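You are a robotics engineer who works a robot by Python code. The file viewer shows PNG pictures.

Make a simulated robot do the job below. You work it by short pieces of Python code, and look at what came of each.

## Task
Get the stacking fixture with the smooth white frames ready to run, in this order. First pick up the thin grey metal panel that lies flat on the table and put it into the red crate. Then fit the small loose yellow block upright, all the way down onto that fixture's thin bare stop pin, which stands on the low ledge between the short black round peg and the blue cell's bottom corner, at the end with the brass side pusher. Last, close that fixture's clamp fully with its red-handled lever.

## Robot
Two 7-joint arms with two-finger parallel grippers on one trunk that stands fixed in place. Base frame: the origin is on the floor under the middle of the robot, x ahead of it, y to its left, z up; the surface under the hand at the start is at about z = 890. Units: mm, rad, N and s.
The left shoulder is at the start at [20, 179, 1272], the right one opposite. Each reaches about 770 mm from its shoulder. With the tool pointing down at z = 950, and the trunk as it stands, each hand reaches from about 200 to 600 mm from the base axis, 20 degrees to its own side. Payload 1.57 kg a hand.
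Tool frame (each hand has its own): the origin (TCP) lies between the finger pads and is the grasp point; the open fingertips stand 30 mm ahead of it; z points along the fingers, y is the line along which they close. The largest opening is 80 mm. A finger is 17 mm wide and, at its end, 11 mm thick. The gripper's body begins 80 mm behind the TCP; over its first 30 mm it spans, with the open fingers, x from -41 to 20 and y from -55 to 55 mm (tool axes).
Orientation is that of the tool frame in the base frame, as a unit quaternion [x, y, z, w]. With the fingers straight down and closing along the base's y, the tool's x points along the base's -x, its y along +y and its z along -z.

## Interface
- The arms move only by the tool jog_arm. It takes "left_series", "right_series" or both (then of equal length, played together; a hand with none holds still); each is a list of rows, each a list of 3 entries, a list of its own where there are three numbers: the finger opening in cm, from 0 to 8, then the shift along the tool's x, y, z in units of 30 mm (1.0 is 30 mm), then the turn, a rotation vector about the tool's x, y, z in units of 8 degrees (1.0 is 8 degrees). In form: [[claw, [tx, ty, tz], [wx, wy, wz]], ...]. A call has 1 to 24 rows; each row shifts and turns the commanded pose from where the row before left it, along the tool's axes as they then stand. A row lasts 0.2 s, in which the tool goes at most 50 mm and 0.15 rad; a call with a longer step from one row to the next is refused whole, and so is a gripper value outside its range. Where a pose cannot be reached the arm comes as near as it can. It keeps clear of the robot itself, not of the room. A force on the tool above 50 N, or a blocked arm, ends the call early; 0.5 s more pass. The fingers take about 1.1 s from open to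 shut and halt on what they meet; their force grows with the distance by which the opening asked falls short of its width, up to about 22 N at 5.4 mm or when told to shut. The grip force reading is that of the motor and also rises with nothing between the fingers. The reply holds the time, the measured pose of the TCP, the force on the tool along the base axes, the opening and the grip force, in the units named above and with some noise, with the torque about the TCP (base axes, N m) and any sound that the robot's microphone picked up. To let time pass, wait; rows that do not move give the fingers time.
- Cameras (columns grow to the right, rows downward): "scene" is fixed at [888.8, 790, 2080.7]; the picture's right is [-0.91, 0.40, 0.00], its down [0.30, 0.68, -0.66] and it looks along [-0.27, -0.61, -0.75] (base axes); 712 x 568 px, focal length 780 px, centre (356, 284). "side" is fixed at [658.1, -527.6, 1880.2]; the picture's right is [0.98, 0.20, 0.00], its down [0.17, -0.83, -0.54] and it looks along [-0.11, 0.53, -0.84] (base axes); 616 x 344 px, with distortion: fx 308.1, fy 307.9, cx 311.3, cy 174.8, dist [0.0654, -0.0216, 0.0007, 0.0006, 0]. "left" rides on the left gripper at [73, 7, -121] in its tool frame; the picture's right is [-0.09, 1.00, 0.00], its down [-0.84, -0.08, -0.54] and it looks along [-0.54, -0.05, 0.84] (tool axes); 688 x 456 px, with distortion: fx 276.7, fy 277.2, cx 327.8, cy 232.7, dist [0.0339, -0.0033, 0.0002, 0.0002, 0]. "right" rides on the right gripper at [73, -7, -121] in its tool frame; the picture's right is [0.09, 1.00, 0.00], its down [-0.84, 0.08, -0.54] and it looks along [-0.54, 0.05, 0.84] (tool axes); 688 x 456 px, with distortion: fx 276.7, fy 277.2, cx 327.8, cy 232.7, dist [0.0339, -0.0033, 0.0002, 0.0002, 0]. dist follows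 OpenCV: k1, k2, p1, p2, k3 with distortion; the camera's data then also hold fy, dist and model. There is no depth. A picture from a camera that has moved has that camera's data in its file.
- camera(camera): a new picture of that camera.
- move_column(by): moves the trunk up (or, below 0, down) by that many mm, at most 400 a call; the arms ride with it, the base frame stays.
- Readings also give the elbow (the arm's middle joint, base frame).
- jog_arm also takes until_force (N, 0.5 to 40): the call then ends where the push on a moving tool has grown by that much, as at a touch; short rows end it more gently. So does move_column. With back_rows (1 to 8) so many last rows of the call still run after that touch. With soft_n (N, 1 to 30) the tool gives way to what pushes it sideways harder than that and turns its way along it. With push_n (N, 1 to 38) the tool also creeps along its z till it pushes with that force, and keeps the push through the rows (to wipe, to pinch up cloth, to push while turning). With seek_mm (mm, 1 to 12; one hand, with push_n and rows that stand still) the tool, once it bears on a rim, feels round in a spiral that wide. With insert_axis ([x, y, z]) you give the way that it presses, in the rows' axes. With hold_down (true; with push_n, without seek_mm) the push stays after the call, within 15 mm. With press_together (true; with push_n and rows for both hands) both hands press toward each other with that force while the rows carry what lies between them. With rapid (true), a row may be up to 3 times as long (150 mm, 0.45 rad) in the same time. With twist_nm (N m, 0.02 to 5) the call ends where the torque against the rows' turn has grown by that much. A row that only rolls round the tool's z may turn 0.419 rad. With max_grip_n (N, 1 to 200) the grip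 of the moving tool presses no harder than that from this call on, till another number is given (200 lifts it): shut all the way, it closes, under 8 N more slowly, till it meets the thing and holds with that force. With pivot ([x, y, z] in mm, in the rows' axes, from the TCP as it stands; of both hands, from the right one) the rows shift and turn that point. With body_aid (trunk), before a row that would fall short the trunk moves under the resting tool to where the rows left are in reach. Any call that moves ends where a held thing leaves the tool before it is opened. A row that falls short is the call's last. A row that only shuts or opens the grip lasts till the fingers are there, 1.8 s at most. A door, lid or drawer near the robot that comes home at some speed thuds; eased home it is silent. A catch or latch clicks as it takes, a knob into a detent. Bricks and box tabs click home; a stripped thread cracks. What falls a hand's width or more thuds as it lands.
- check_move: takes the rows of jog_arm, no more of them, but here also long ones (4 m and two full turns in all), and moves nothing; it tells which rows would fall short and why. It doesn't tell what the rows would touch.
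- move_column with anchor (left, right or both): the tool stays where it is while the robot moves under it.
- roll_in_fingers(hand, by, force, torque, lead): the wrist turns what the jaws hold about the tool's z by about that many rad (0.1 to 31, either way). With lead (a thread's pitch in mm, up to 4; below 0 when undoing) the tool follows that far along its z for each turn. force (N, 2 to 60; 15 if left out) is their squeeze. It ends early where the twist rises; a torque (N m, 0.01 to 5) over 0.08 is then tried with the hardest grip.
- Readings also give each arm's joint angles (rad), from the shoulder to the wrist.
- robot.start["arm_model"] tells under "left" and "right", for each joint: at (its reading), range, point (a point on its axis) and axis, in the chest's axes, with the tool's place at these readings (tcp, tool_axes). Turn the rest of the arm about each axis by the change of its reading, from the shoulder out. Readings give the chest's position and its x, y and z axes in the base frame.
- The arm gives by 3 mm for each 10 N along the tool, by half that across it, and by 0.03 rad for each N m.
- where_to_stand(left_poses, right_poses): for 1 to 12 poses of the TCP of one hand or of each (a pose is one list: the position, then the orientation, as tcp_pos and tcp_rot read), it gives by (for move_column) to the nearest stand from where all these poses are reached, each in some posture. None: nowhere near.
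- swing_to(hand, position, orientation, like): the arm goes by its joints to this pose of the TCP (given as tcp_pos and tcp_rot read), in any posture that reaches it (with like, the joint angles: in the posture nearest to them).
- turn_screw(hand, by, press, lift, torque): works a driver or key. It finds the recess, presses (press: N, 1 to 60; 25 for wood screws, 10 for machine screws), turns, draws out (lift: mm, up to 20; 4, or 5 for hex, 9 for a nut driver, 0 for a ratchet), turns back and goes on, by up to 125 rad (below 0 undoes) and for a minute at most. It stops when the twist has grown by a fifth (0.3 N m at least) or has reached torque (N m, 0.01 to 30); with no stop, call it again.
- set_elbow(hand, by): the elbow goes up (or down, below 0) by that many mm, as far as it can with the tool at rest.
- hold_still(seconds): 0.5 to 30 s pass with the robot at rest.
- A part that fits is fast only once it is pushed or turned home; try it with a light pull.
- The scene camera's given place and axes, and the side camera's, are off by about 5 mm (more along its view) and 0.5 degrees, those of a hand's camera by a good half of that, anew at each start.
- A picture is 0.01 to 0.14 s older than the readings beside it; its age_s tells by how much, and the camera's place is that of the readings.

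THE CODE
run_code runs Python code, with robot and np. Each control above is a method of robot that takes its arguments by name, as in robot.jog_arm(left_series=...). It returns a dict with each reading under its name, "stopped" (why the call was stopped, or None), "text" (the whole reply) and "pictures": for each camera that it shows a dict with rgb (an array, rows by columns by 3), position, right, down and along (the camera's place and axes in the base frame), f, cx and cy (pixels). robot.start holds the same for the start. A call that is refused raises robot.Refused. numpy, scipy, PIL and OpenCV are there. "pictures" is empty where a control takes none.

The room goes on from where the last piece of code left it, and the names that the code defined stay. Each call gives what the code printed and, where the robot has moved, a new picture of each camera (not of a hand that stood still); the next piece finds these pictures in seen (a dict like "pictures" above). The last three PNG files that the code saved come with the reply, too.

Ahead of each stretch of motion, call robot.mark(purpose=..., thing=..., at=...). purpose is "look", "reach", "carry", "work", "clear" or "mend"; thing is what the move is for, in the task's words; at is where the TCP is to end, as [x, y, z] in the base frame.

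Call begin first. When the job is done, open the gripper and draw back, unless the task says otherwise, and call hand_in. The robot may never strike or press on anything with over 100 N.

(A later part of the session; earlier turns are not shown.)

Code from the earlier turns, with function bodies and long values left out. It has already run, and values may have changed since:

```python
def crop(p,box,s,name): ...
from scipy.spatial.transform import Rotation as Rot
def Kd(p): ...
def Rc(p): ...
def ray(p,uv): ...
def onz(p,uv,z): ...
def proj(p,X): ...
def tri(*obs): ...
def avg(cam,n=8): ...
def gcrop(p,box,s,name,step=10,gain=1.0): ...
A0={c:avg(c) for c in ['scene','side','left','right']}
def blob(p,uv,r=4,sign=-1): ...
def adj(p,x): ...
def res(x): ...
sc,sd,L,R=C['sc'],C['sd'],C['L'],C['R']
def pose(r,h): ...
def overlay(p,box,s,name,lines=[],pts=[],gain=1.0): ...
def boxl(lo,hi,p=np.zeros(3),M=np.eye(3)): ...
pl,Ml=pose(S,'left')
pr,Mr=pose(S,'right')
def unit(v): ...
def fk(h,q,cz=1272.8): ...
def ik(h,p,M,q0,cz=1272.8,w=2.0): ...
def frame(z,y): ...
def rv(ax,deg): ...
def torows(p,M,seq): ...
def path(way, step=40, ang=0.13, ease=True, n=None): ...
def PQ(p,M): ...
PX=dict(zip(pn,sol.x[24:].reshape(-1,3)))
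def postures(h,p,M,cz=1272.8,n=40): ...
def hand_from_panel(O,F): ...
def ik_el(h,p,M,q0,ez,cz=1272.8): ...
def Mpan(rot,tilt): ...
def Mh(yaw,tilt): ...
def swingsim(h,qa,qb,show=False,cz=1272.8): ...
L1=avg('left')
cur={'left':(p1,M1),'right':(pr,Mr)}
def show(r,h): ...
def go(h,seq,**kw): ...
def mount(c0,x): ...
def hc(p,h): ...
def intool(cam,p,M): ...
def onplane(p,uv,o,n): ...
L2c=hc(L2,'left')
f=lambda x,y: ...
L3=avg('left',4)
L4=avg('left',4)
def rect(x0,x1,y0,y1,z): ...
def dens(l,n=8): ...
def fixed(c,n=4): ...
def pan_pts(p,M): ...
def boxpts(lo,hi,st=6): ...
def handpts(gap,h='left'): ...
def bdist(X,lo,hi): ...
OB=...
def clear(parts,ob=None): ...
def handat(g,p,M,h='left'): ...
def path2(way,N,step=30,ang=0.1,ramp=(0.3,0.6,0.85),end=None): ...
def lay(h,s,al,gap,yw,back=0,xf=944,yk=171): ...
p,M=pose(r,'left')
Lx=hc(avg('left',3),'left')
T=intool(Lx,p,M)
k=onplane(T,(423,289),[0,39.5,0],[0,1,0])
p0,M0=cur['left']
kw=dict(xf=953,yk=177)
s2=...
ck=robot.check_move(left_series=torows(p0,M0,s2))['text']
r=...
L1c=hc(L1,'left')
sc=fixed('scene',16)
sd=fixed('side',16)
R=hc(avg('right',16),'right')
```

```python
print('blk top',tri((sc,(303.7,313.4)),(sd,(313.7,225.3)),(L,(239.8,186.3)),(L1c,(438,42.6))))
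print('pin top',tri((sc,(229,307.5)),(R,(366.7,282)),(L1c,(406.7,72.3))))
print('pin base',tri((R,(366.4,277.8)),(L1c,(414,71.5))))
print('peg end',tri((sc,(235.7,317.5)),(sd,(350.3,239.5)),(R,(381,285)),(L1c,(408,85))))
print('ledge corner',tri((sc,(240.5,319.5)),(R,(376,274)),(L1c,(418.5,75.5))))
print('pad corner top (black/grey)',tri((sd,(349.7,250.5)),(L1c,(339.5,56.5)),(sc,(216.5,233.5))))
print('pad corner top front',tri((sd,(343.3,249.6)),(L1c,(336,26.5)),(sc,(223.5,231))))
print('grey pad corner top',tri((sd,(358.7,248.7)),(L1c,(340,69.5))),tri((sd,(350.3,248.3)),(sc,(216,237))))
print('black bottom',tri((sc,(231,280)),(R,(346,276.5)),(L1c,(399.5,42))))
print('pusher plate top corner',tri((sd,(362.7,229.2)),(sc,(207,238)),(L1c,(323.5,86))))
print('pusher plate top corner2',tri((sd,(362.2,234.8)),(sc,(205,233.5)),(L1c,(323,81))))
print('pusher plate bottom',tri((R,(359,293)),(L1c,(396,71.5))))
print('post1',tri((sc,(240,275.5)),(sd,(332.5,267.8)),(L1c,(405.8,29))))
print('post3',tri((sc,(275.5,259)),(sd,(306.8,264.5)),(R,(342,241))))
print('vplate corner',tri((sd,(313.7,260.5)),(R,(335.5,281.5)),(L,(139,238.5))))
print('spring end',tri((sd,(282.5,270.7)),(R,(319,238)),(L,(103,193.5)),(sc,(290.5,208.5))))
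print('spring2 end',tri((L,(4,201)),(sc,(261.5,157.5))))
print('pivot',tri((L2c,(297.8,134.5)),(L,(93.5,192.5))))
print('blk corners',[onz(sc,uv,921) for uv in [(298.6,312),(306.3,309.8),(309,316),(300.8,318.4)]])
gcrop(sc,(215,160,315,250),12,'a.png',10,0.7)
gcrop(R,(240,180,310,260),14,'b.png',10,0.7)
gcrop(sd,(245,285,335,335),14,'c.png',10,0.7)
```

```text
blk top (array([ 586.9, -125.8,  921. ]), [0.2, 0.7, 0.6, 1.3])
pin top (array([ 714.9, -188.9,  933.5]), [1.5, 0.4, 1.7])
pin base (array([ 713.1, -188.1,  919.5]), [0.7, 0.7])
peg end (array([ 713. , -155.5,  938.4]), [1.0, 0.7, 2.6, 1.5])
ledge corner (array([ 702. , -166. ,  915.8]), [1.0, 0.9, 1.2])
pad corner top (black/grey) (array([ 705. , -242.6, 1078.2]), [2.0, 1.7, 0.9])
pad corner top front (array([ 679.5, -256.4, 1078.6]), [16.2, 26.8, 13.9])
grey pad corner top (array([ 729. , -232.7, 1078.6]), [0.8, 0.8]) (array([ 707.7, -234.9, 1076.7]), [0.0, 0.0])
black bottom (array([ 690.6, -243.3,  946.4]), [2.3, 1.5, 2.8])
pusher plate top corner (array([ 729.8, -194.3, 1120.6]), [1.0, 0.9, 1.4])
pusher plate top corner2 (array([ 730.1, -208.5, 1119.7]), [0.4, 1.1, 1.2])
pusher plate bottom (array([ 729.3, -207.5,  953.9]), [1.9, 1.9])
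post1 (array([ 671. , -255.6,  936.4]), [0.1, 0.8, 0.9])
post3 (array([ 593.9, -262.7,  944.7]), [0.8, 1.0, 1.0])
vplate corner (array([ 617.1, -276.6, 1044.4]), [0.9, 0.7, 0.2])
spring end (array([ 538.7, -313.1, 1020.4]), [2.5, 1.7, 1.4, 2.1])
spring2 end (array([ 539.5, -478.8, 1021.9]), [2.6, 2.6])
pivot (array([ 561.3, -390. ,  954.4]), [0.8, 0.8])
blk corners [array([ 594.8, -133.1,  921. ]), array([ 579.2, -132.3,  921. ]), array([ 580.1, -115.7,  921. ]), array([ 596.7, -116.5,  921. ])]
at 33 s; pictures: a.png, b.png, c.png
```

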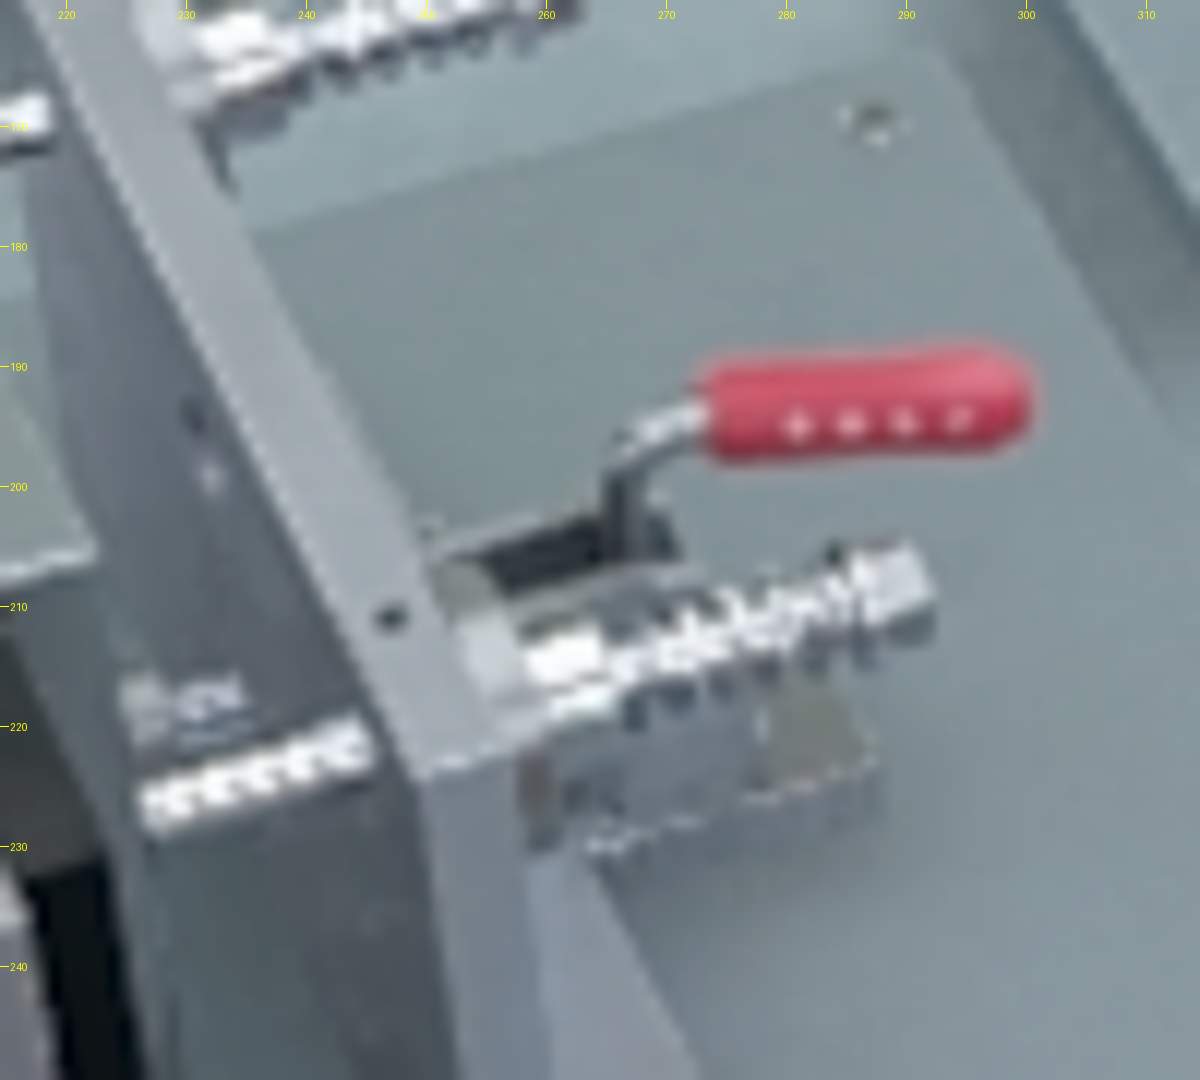

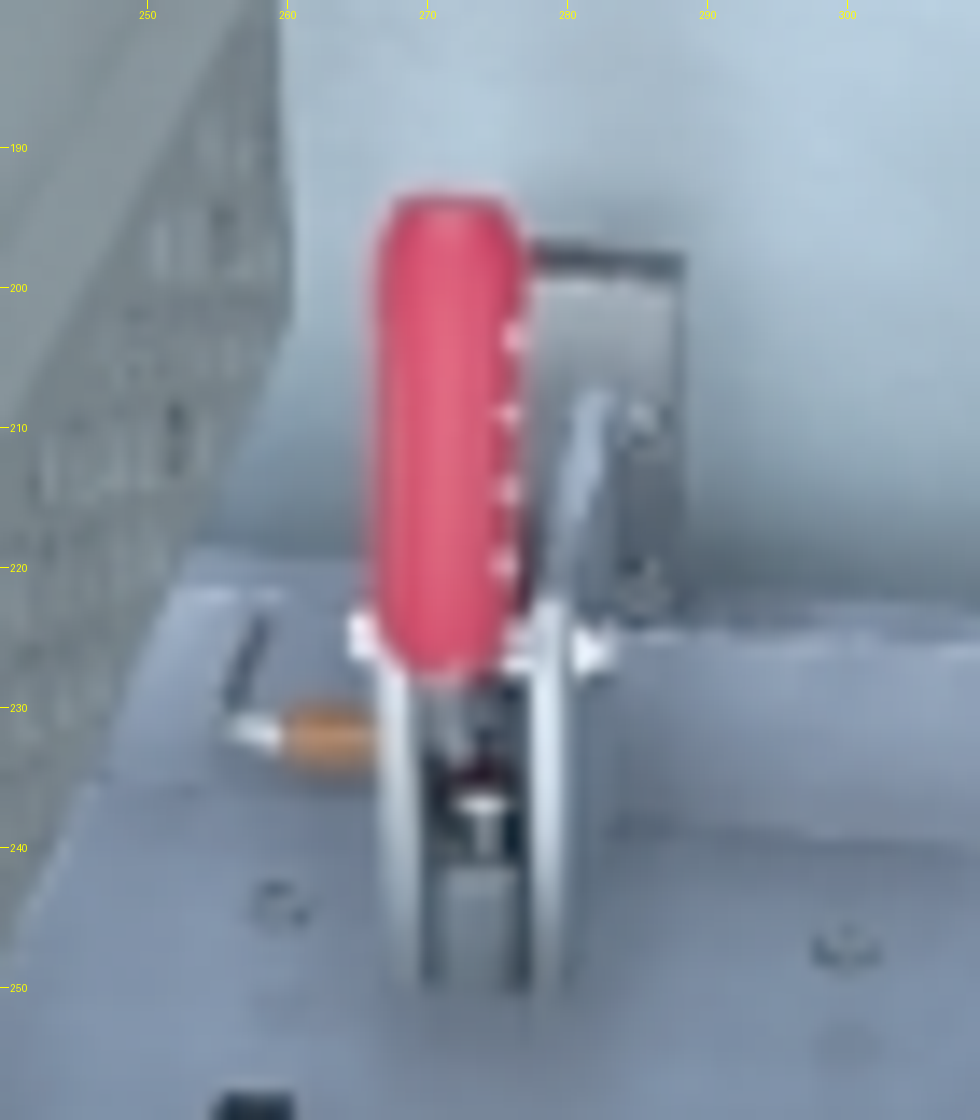

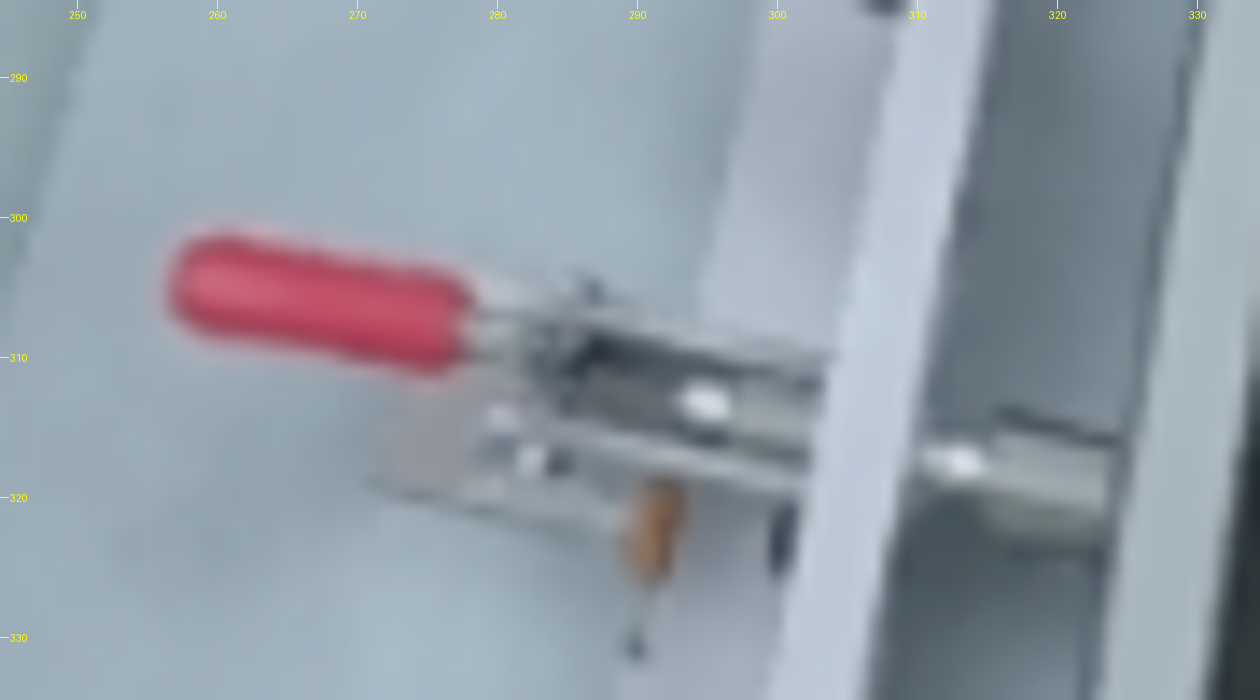

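```python
def Mt(yaw,tilt): return rv([0,0,1],yaw)@rv([0,1,0],tilt)@frame([1,0,0],[0,1,0])
BLK=np.array([587.2,-125.3,890.]);PIN=np.array([714.5,-188.7,916.])
for tilt in (32,36,40,45):
    Mb=Mt(-3,tilt);Mp=Mt(0,tilt)
    pB=BLK+[0,0,19]-Mb[:,2]*23;pP=PIN+[0,0,19]-Mp[:,2]*23
    w=pP-Mp[:,2]*210;print(tilt,pB,pP,w,np.linalg.norm(w-[20.6,-179,1273]))
    print(robot.where_to_stand(right_poses=[PQ(pB,Mb),PQ(pP+[3,0,-6],Mp),PQ(pP+[0,0,30],Mp)])['text'])
    way=[(8,pr,Mr),(6,np.array([440,-250,1090.]),Mt(0,62)),(4,pB-Mb[:,2]*50,Mb),(4,pB,Mb),(4,pP+[-50,0,30],Mp),(4,pP+[0,0,30],Mp),(4,pP,Mp)]
    print(robot.check_move(right_series=torows(pr,Mr,way[1:]))['text'])
p0,M0=cur['left']
wayL=[(8,p0,M0),(8,np.array([520,178,1075.]),Mh(37,55)),(8,np.array([480,200,1150.]),Mh(35,42))]
print(robot.check_move(left_series=torows(p0,M0,wayL[1:]))['text'])
```

```text
32 [ 567.7 -124.3  921.2] [ 695.  -188.7  947.2] [ 516.9 -188.7 1058.5] 540.772733300288
by: -200.0
right hand would fall short: row 2, 3, 4, 5, 6 (row 2: joint 1, 2 at its end (1 is at the shoulder); short by 82.0 mm and 0.209 rad; another posture of the arm reaches the last pose; with body_aid the robot looks for a place from which the rows are in reach)
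36 [ 568.6 -124.3  922.5] [ 695.9 -188.7  948.5] [ 526.  -188.7 1072. ] 544.0053204013905
by: -200.0
right hand would fall short: row 2, 3, 4, 5, 6 (row 2: joint 1, 2 at its end (1 is at the shoulder); short by 78.0 mm and 0.157 rad; another posture of the arm reaches the last pose; with body_aid the robot looks for a place from which the rows are in reach)
40 [ 569.6 -124.4  923.8] [ 696.9 -188.7  949.8] [ 536.  -188.7 1084.8] 548.7931939830266
by: -200.0
right hand would fall short: row 2, 3, 4, 5, 6 (row 2: joint 1, 2 at its end (1 is at the shoulder); short by 74.0 mm and 0.122 rad; another posture of the arm reaches the last pose; with body_aid the robot looks for a place from which the rows are in reach)
45 [ 571.  -124.4  925.3] [ 698.2 -188.7  951.3] [ 549.7 -188.7 1099.8] 556.867232670426
by: -200.0
right hand would fall short: row 2, 3, 4, 5, 6 (row 2: joint 1, 2 at its end (1 is at the shoulder); short by 70.0 mm and 0.087 rad; another posture of the arm reaches the last pose; with body_aid the robot looks for a place from which the rows are in reach)
every row is in reach
at 33 s; pictures: scene, side
```

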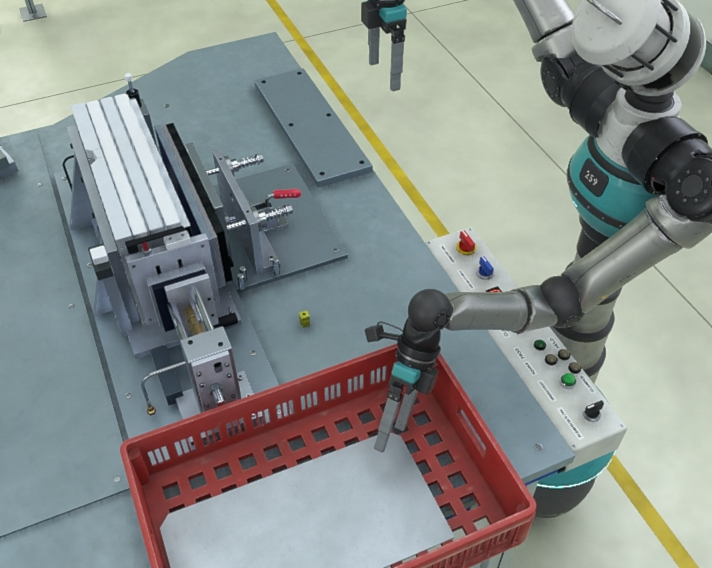

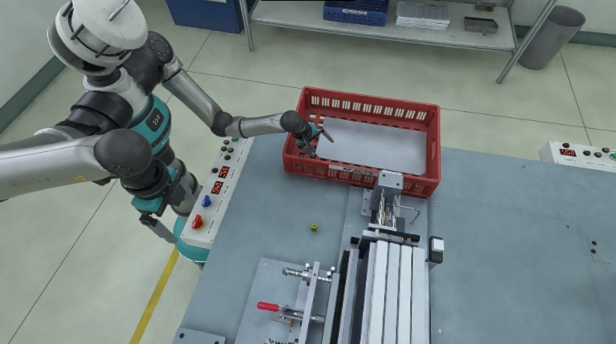

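```python
tilt=35;Mb=Mt(-3,tilt);Mp=Mt(0,tilt)
pB=BLK+[0,0,19]-Mb[:,2]*23;pP=PIN+[0,0,19]-Mp[:,2]*23
for via,tl in [([390,-320,1080],50),([410,-290,1090],42),([400,-270,1080],45),([420,-260,1070],40),([380,-280,1100],45),([430,-240,1050],38)]:
    way=[(8,pr,Mr),(6,np.array(via,float),Mt(0,tl)),(4,pB-Mb[:,2]*60,Mb)]
    sq=path(way,step=36)
    rest=[(4,pB,Mb),(4,pP+[-50,0,30],Mp),(4,pP+[0,0,30],Mp),(4,pP+[3,0,-6],Mp)]
    print(via,tl,len(sq),robot.check_move(right_series=torows(pr,Mr,sq+rest))['text'])
    q=np.array(r['right_joint angles']);zs=[]
    for g,p,M in sq+rest:
        q,e=ik('right',p,M,q);zs.append(fk('right',q)[2][3][2])
    print('   ',q.round(2).tolist(),round(e,1),min(zs))
```

```text
[390, -320, 1080] 50 16 every row is in reach
    [0.97, 0.25, -0.84, 0.65, 0.38, -0.5, 0.52] 0.0 1044.8440571634135
[410, -290, 1090] 42 14 right hand would fall short: row 12, 13, 14, 15, 16, 17, 18 (row 12: joint 1, 2 at its end (1 is at the shoulder); short by 36.0 mm and 0.017 rad; another posture of the arm reaches the last pose; with body_aid the robot looks for a place from which the rows are in reach)
    [-1.15, 2.57, 0.45, 1.56, 0.25, -0.37, 2.21] 143.3 1296.8650071780835
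[400, -270, 1080] 45 13 right hand would fall short: row 11, 12, 13, 14, 15, 16, 17 (row 11: joint 1, 2 at its end (1 is at the shoulder); short by 35.0 mm and 0.035 rad; another posture of the arm reaches the last pose; with body_aid the robot looks for a place from which the rows are in reach)
    [-1.15, 2.57, 0.45, 1.56, 0.25, -0.37, 2.21] 143.3 1322.4943498324503
[420, -260, 1070] 40 13 right hand would fall short: row 11, 12, 13, 14, 15, 16, 17 (row 11: joint 1, 2 at its end (1 is at the shoulder); short by 37.0 mm and 0.017 rad; another posture of the arm reaches the last pose; with body_aid the robot looks for a place from which the rows are in reach)
    [-1.15, 2.57, 0.45, 1.56, 0.25, -0.37, 2.21] 143.3 1324.715305499763
[380, -280, 1100] 45 14 every row is in reach
    [0.97, 0.26, -0.85, 0.65, 0.38, -0.5, 0.53] 0.0 1046.1832034924566
[430, -240, 1050] 38 13 right hand would fall short: row 11, 12, 13, 14, 15, 16, 17 (row 11: joint 1, 2 at its end (1 is at the shoulder); short by 39.0 mm and 0.017 rad; another posture of the arm reaches the last pose; with body_aid the robot looks for a place from which the rows are in reach)
    [-1.15, 2.57, 0.45, 1.56, 0.25, -0.37, 2.21] 143.3 1323.6469588979296
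at 33 s; pictures: scene, side
```

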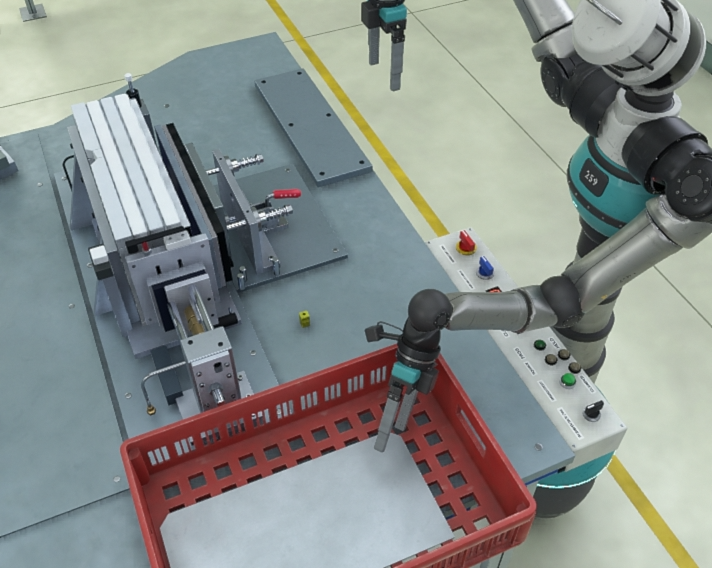

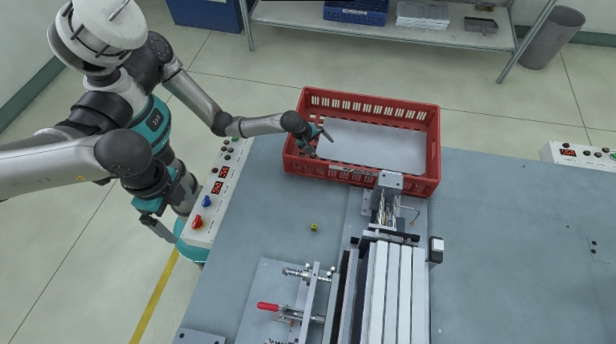

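```python
p0,M0=cur['left']
sl=path([(8,p0,M0),(8,np.array([522,178,1070.]),Mh(37,55)),(8,np.array([490,190,1130.]),Mh(36,46))],step=36)
print(min(clear(handat(g,p,M))[0] for g,p,M in sl))
robot.mark(purpose='clear',thing='thin grey metal panel',at=sl[-1][1].tolist())
r=go('left',sl)
sq=path([(8,pr,Mr),(6,np.array([385,-308,1085.]),Mt(0,48)),(3.6,pB-Mb[:,2]*70,Mb)],step=36)
ck=robot.check_move(right_series=torows(pr,Mr,sq+rest))['text'];print(ck)
if 'every row' in ck:
    robot.mark(purpose='reach',thing='small loose yellow block',at=pB.tolist())
    r=go('right',sq);R1=avg('right');rR1=r
    overlay(hc(R1,'right'),(220,110,440,290),6,'a.png',boxl(BLK+[-8,-8,0],BLK+[8,8,30])+[[PIN,PIN+[0,0,18]]],[],0.8)
```

```text
(27.5, 'f+', 'cr_floor')
t 34.4 stopped None
  tcp_pos [488.7, 189.8, 1129.9]
  tcp_rot [0.826, -0.423, 0.169, -0.333]
  contact_force [0.0, -0.1, -0.2]
  wrist_torque [0.01, 0.03, 0.0]
  finger_gap 79.5
  gripper_force 0.2
  joint angles [0.648, -0.208, -0.11, 1.958, 2.466, 1.934, -1.237]
  elbow [215.9, 117.1, 1062.9]
  chest [0.9, -0.4, 1273.2]
  > left joints allow a turn about the tool's z of: [1.92, 0.0]
  err [-1.3 -0.2 -0.1] [ 0.   0.2 -0.2]
every row is in reach
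t 37.9 stopped None
  tcp_pos [511.1, -119.9, 965.4]
  tcp_rot [0.022, 0.886, -0.014, 0.463]
  contact_force [0.7, 0.5, -0.2]
  wrist_torque [-0.01, -0.01, -0.02]
  finger_gap 37.6
  gripper_force 0.0
  joint angles [0.456, 0.51, -0.799, 1.88, -0.082, -1.215, 0.97]
  elbow [155.4, -302.5, 1042.4]
  chest [0.9, -0.3, 1273.5]
  > right joints allow a turn about the tool's z of: [2.094, -5.411]
  err [-0.   1.4  3.1] [-0.3 -0.2  0. ]
at 38 s; pictures: scene, right, left, side, a.png
```

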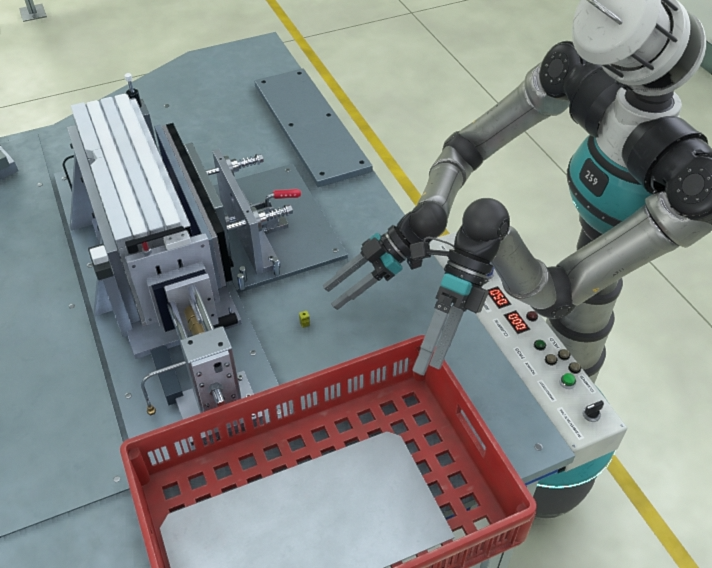

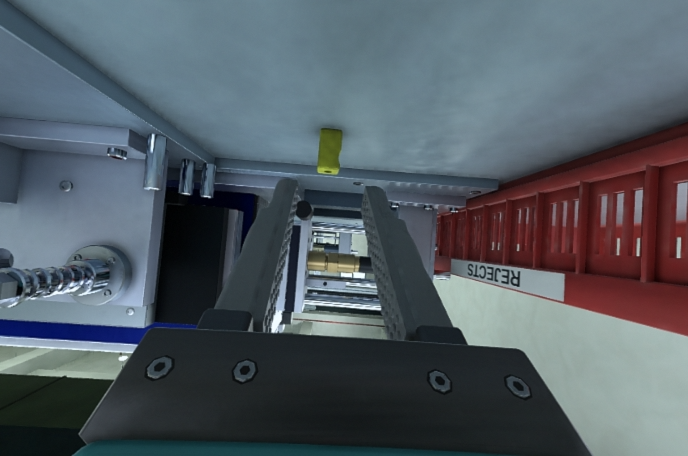

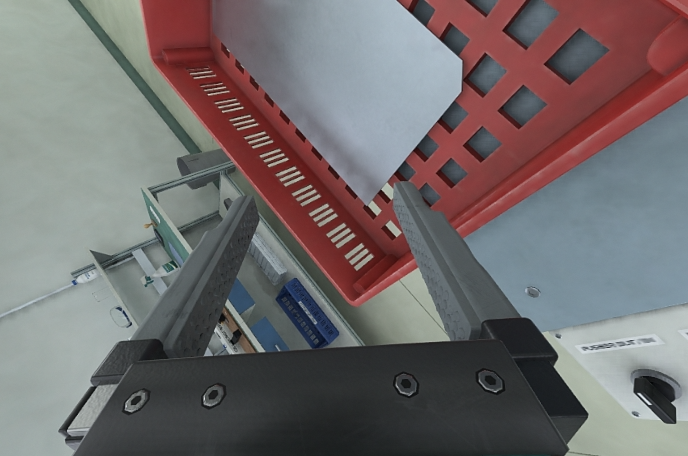

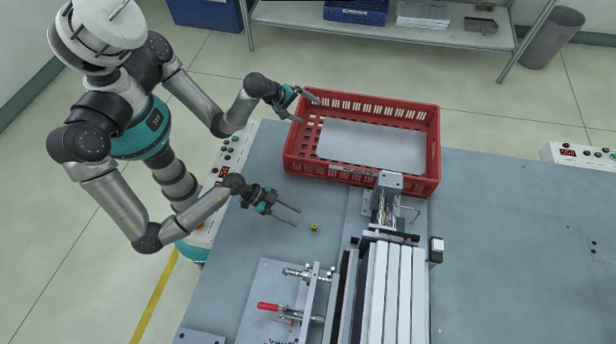

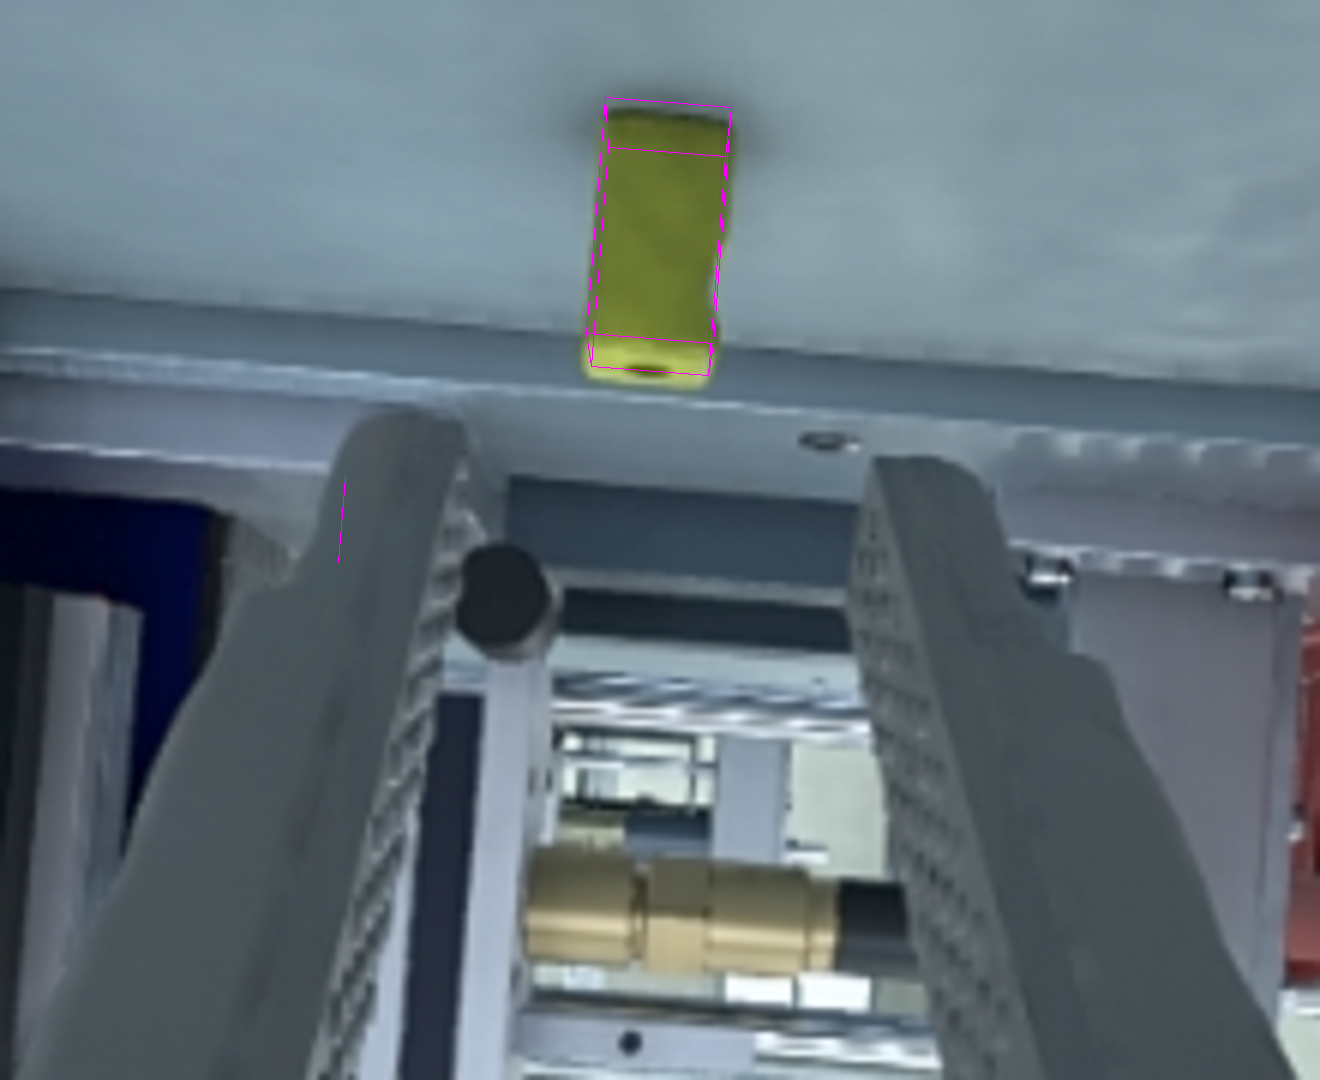

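```python
rr=robot.camera(camera='right');print(list(rr.keys()));print(rr['text'][:600])
R1c=hc(R1,'right');f=lambda x,y:(220+x/6-.5,110+y/6-.5)
print('hole',tri((sc,(303.7,313.4)),(sd,(313.7,225.3)),(L,(239.8,186.3)),(R1c,f(648,371))))
print('s5',proj(R1c,PX['s5']),f(828,441),'peg',proj(R1c,[713,-155.5,938.4]),f(503,596))
print('bottom corners',[onplane(R1c,f(*uv),[579,0,0],[1,0,0]) for uv in [(605,110),(733,120),(583,337),(718,348)]])
print('peg',[onplane(R1c,f(*uv),[713,0,0],[1,0,0]) for uv in [(456,596),(550,596),(503,545),(503,645)]])
print('ledge',[onplane(R1c,f(*uv),[702,0,0],[1,0,0]) for uv in [(20,446),(320,469)]])
gcrop(sc,(290,300,320,335),30,'a.png',5)
gcrop(L,(228,170,256,198),32,'b.png',5)
p,M=pose(r,'right');s_=fixed('scene',8)
overlay(s_,(285,220,425,335),9,'c.png',boxl((-8.5,18.8,-80),(8.5,29.8,30),p,M)+boxl((-8.5,-29.8,-80),(8.5,-18.8,30),p,M)+boxl((-8,-8,0),(8,8,30),BLK+[0,0,1],rv([0,0,1],-3)),[],0.8)
```

```text
['stopped', 'text', 'taken', 'pictures']
taken
hole (array([ 587.2, -125.4,  921.6]), [0.0, 0.4, 0.6, 0.5])
s5 [357.  182.6] (357.5, 183.0) peg [302.2 208.7] (303.3333333333333, 208.83333333333331)
bottom corners [array([ 579. , -133.2,  891.7]), array([ 579. , -117. ,  891.7]), array([ 579. , -133.7,  920.6]), array([ 579. , -116.7,  920.6])]
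peg [array([ 713. , -163.7,  939.2]), array([ 713. , -144.4,  937.7]), array([ 713. , -154.9,  927.9]), array([ 713. , -153.2,  948.5])]
ledge [array([ 702. , -251.2,  917.4]), array([ 702. , -191.5,  917.2])]
at 38 s; pictures: a.png, b.png, c.png
```

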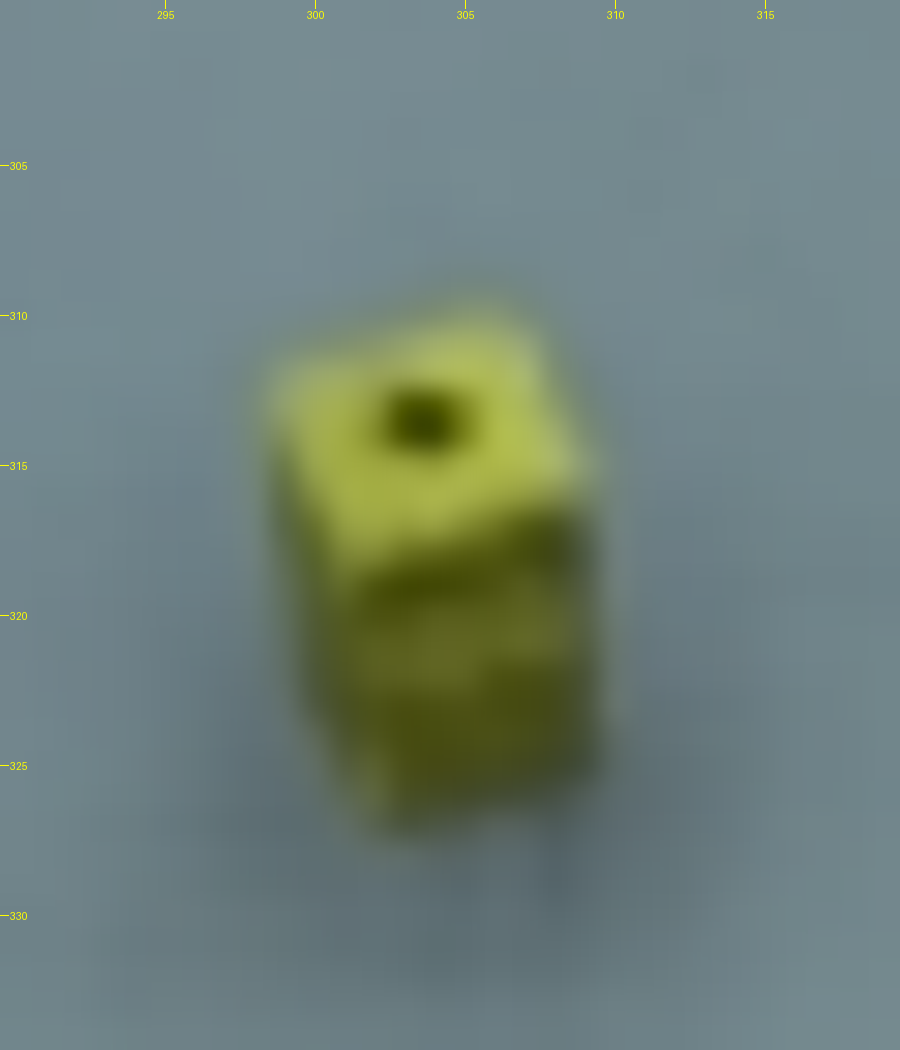

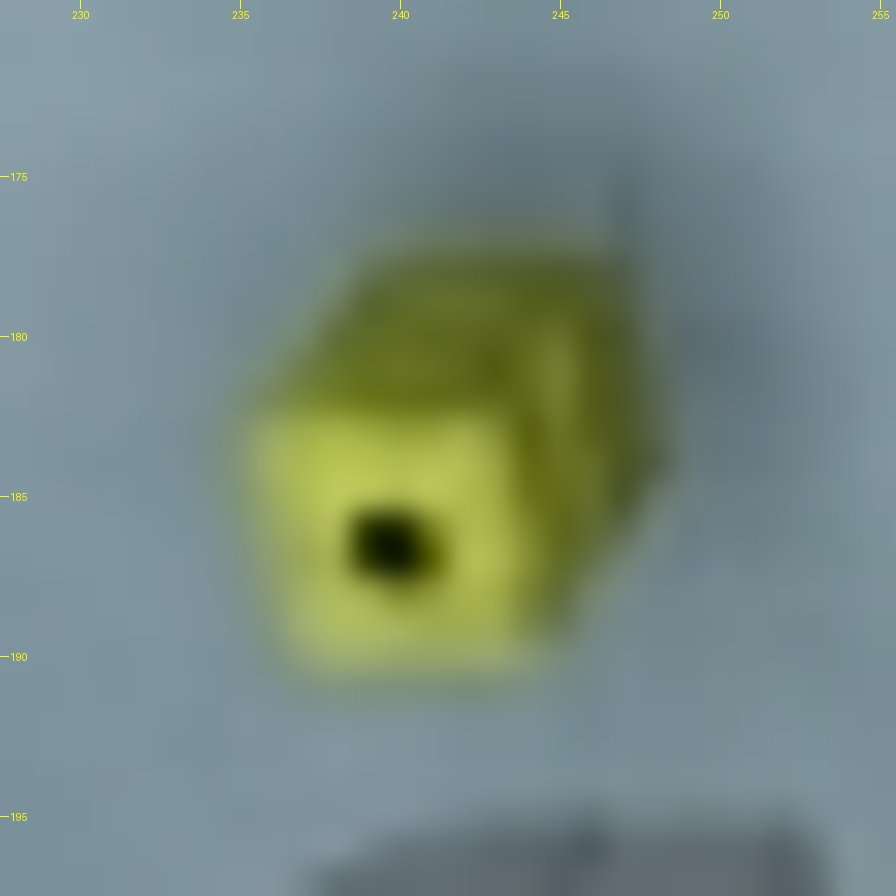

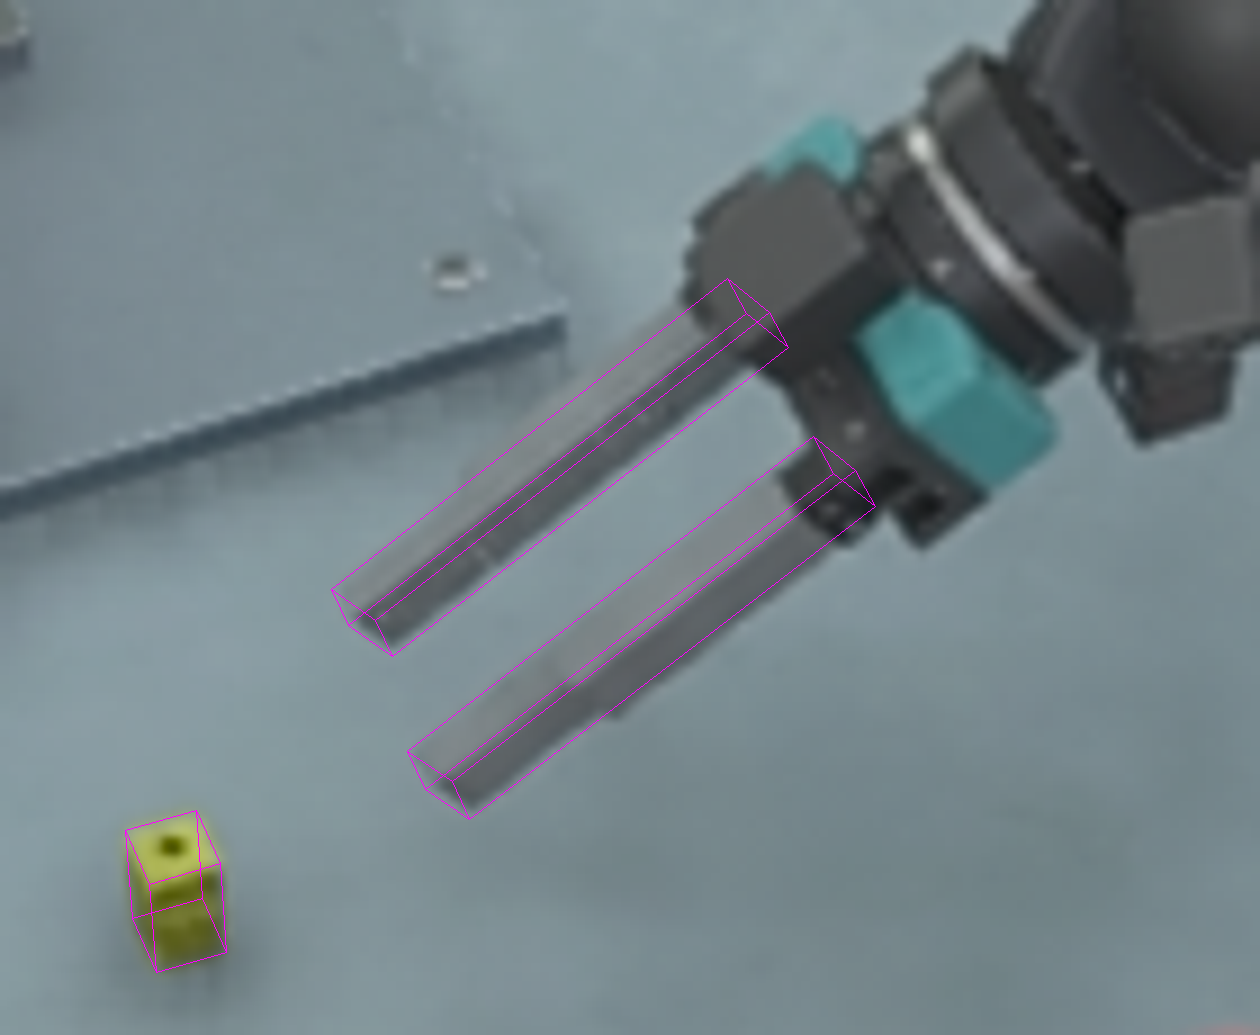

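```python
CT={}
for h,(p,M) in dict(left=(pl,Ml),right=(pr,Mr)).items(): CT[h]=(M.T@(A0[h]['position']-p),M.T@Rc(A0[h]))
def tcp_cam(c,h='right'):
    M=Rc(c)@CT[h][1].T;return c['position']-M@CT[h][0],M
pn_,Mn=tcp_cam(R1);print(pn_-cur['right'][0],np.degrees(Rot.from_matrix(Mn@cur['right'][1].T).as_rotvec()))
bias=(pn_-cur['right'][0])*0.6
BLK=np.array([587.2,-125.3,891.]);Mb=Mt(-3.5,35)
pB=BLK+[0,0,18]-Mb[:,2]*22.5
p0,M0=cur['right']
robot.mark(purpose='reach',thing='small loose yellow block',at=pB.tolist())
r=go('right',path2([(3.6,p0,M0),(3.2,pB-bias,Mb)],5,ramp=(0.8,),end=(0.3,0.7)))
R2=avg('right');print(tcp_cam(R2)[0]-pB)
p,M=tcp_cam(R2);bl=boxl((-8,-8,0),(8,8,30),BLK,rv([0,0,1],-3.5))
overlay(hc(R2,'right'),(260,120,420,260),7,'a.png',bl,[],0.8)
overlay(fixed('scene',8),(275,260,375,340),11,'b.png',bl,[],0.8)
```

```text
[0.5 1.3 3.4] [-0.2 -0.1  0.1]
t 39.3 stopped None
  tcp_pos [567.5, -124.6, 920.7]
  tcp_rot [0.025, 0.886, -0.016, 0.463]
  contact_force [-0.1, -0.3, 1.0]
  wrist_torque [0.0, 0.03, 0.0]
  finger_gap 31.0
  gripper_force 0.0
  joint angles [0.548, 0.412, -0.826, 1.517, -0.096, -0.986, 0.984]
  elbow [179.1, -274.3, 1045.4]
  chest [0.9, -0.4, 1272.6]
  > right joints allow a turn about the tool's z of: [2.094, -5.411]
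  err [-1.   0.3  0.8] [-0.3 -0.2  0.1]
[-3.4 -0.4 -0.4]
at 39 s; pictures: scene, right, side, a.png, b.png
```

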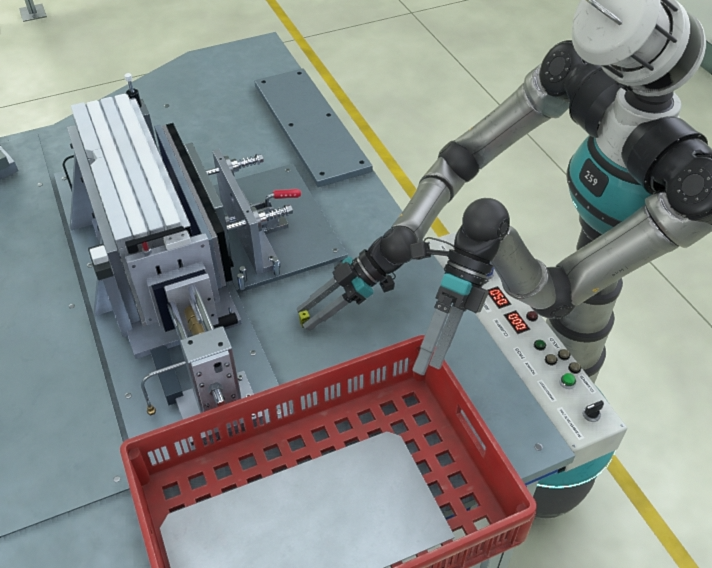

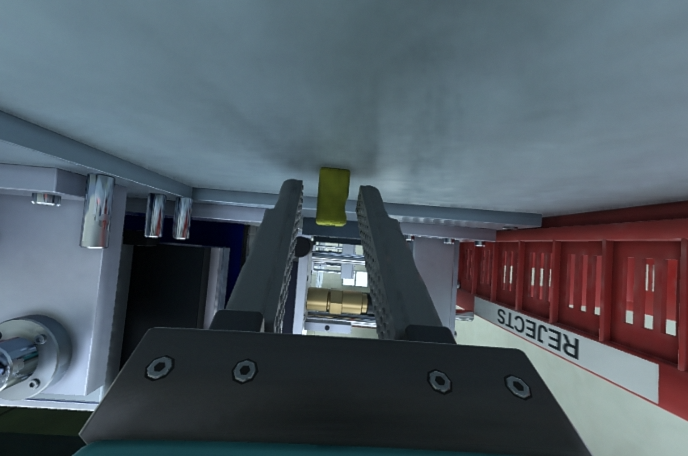

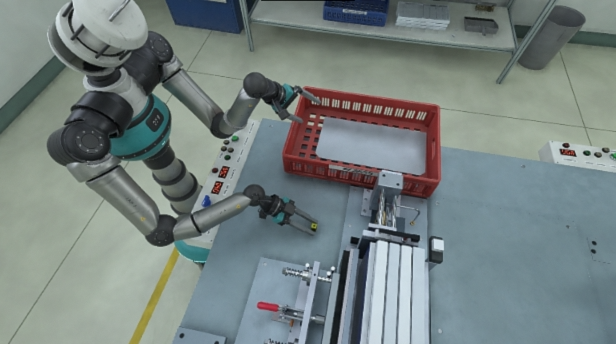

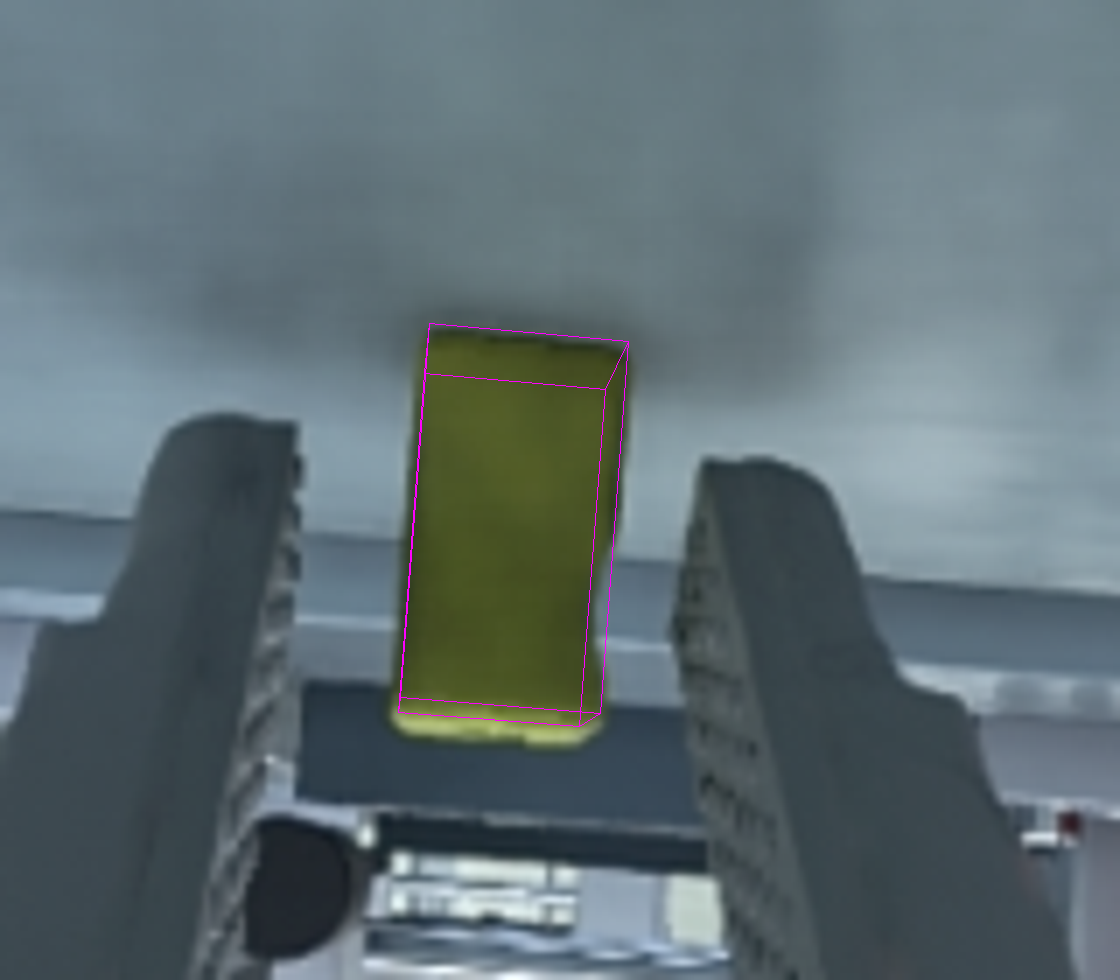

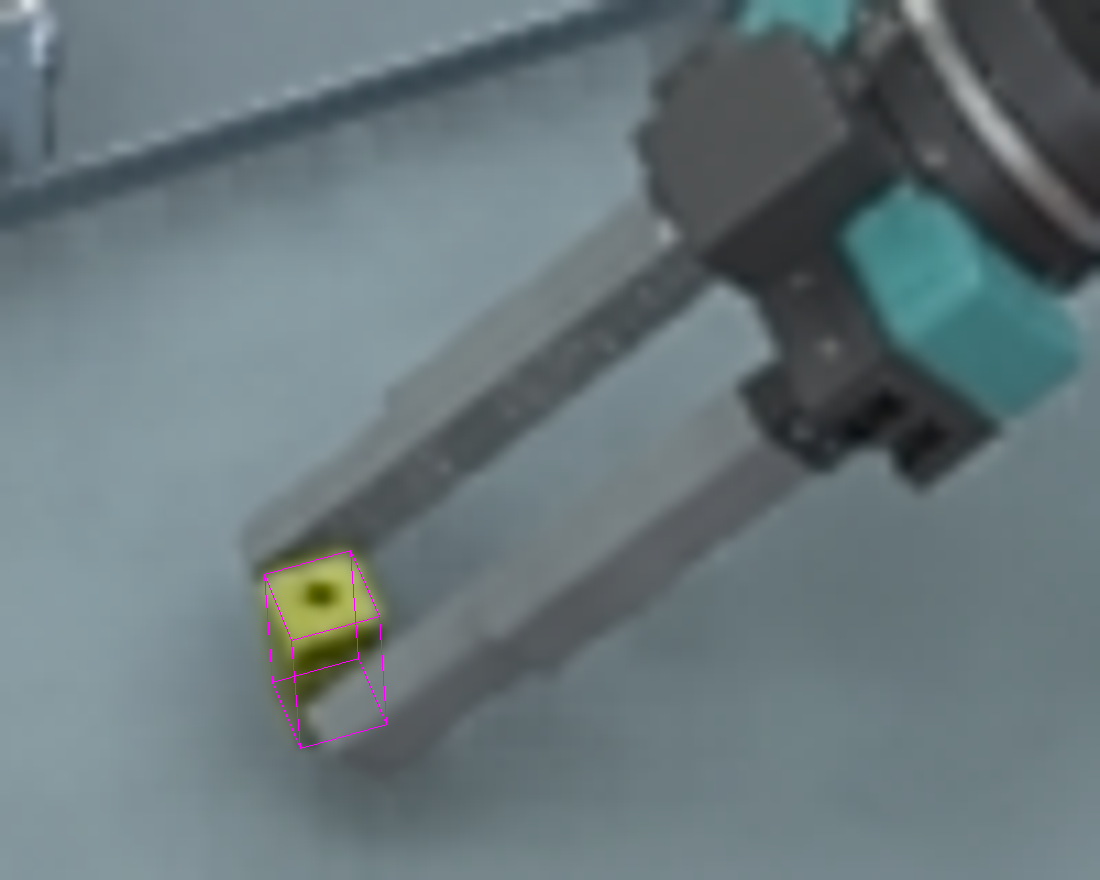

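```python
print(np.array([robot.camera(camera='right')['pictures']['right']['position'] for i in range(4)]))
p0,M0=cur['right'];pc=p0+[1.8,0.2,0.5]
r=go('right',[(2.4,pc,M0),(0,pc,M0),(0,pc,M0)])
R3=avg('right');rR3=r;sc3=fixed('scene',12);sd3=fixed('side',12)
pG,MG=pose(r,'right');print(tcp_cam(R3)[0])
overlay(hc(R3,'right'),(260,120,420,260),7,'a.png',bl,[],0.8)
if 11<r['right_finger_gap']<19:
    off=MG.T@(BLK-pG);print('block bottom in tool',off)
    ph=np.array([714.5-13,-188.7,917+18+9])-Mp@off
    robot.mark(purpose='carry',thing='small loose yellow block',at=(np.array([714.5,-188.7,917])-Mp@off).tolist())
    sq=path2([(0,pc,M0),(0,pc+[12,-8,35],M0),(0,ph+[-45,8,2],Mp),(0,ph,Mp)],9,ramp=(0.5,0.9),end=(0.35,0.7))
    r=go('right',sq)
    R4=avg('right',12);rR4=r;sc4=fixed('scene',16)
    p,M=pose(r,'right');bb=p+M@off;print(bb)
    ol=boxl((-8,-8,0),(8,8,30),bb)+[[PIN,PIN+[0,0,18]]]
    overlay(hc(R4,'right'),(270,100,400,240),8,'b.png',ol,[],0.7)
    overlay(sc4,(200,265,270,335),14,'c.png',ol,[],0.7)
```

```text
[[ 425.  -122.8  930.6]
 [ 425.  -122.8  930.6]
 [ 425.  -122.8  930.6]
 [ 425.  -122.8  930.6]]
t 40.1 stopped None
  tcp_pos [570.4, -125.6, 921.6]
  tcp_rot [0.025, 0.886, -0.016, 0.463]
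  contact_force [-0.3, -0.1, 0.6]
  wrist_torque [0.0, -0.05, -0.01]
  finger_gap 16.5
  gripper_force 22.0
  joint angles [0.553, 0.407, -0.826, 1.51, -0.093, -0.984, 0.981]
  elbow [180.5, -273.3, 1047.2]
  chest [0.9, -0.3, 1272.6]
  > right joints allow a turn about the tool's z of: [2.094, -5.411]
  err [ 0.1 -0.9  1.2] [-0.3 -0.2  0.1]
[ 567.5 -125.   923.1]
block bottom in tool [15.6  1.5 31.2]
t 42.3 stopped None
  tcp_pos [685.8, -189.1, 975.4]
  tcp_rot [0.0, 0.886, -0.002, 0.464]
  contact_force [-0.2, 0.4, -0.6]
  wrist_torque [0.01, 0.01, 0.02]
  finger_gap 16.5
  gripper_force 22.1
  joint angles [0.913, 0.36, -0.796, 0.953, 0.339, -0.684, 0.567]
  elbow [252.8, -264.5, 1117.8]
  chest [1.0, -0.2, 1272.6]
  > right joints allow a turn about the tool's z of: [3.665, -5.061]
  err [1.  1.1 0.8] [-0.2 -0.3 -0.1]
[ 702.6 -187.8  944.8]
at 42 s; pictures: scene, right, side, a.png, b.png, c.png
```

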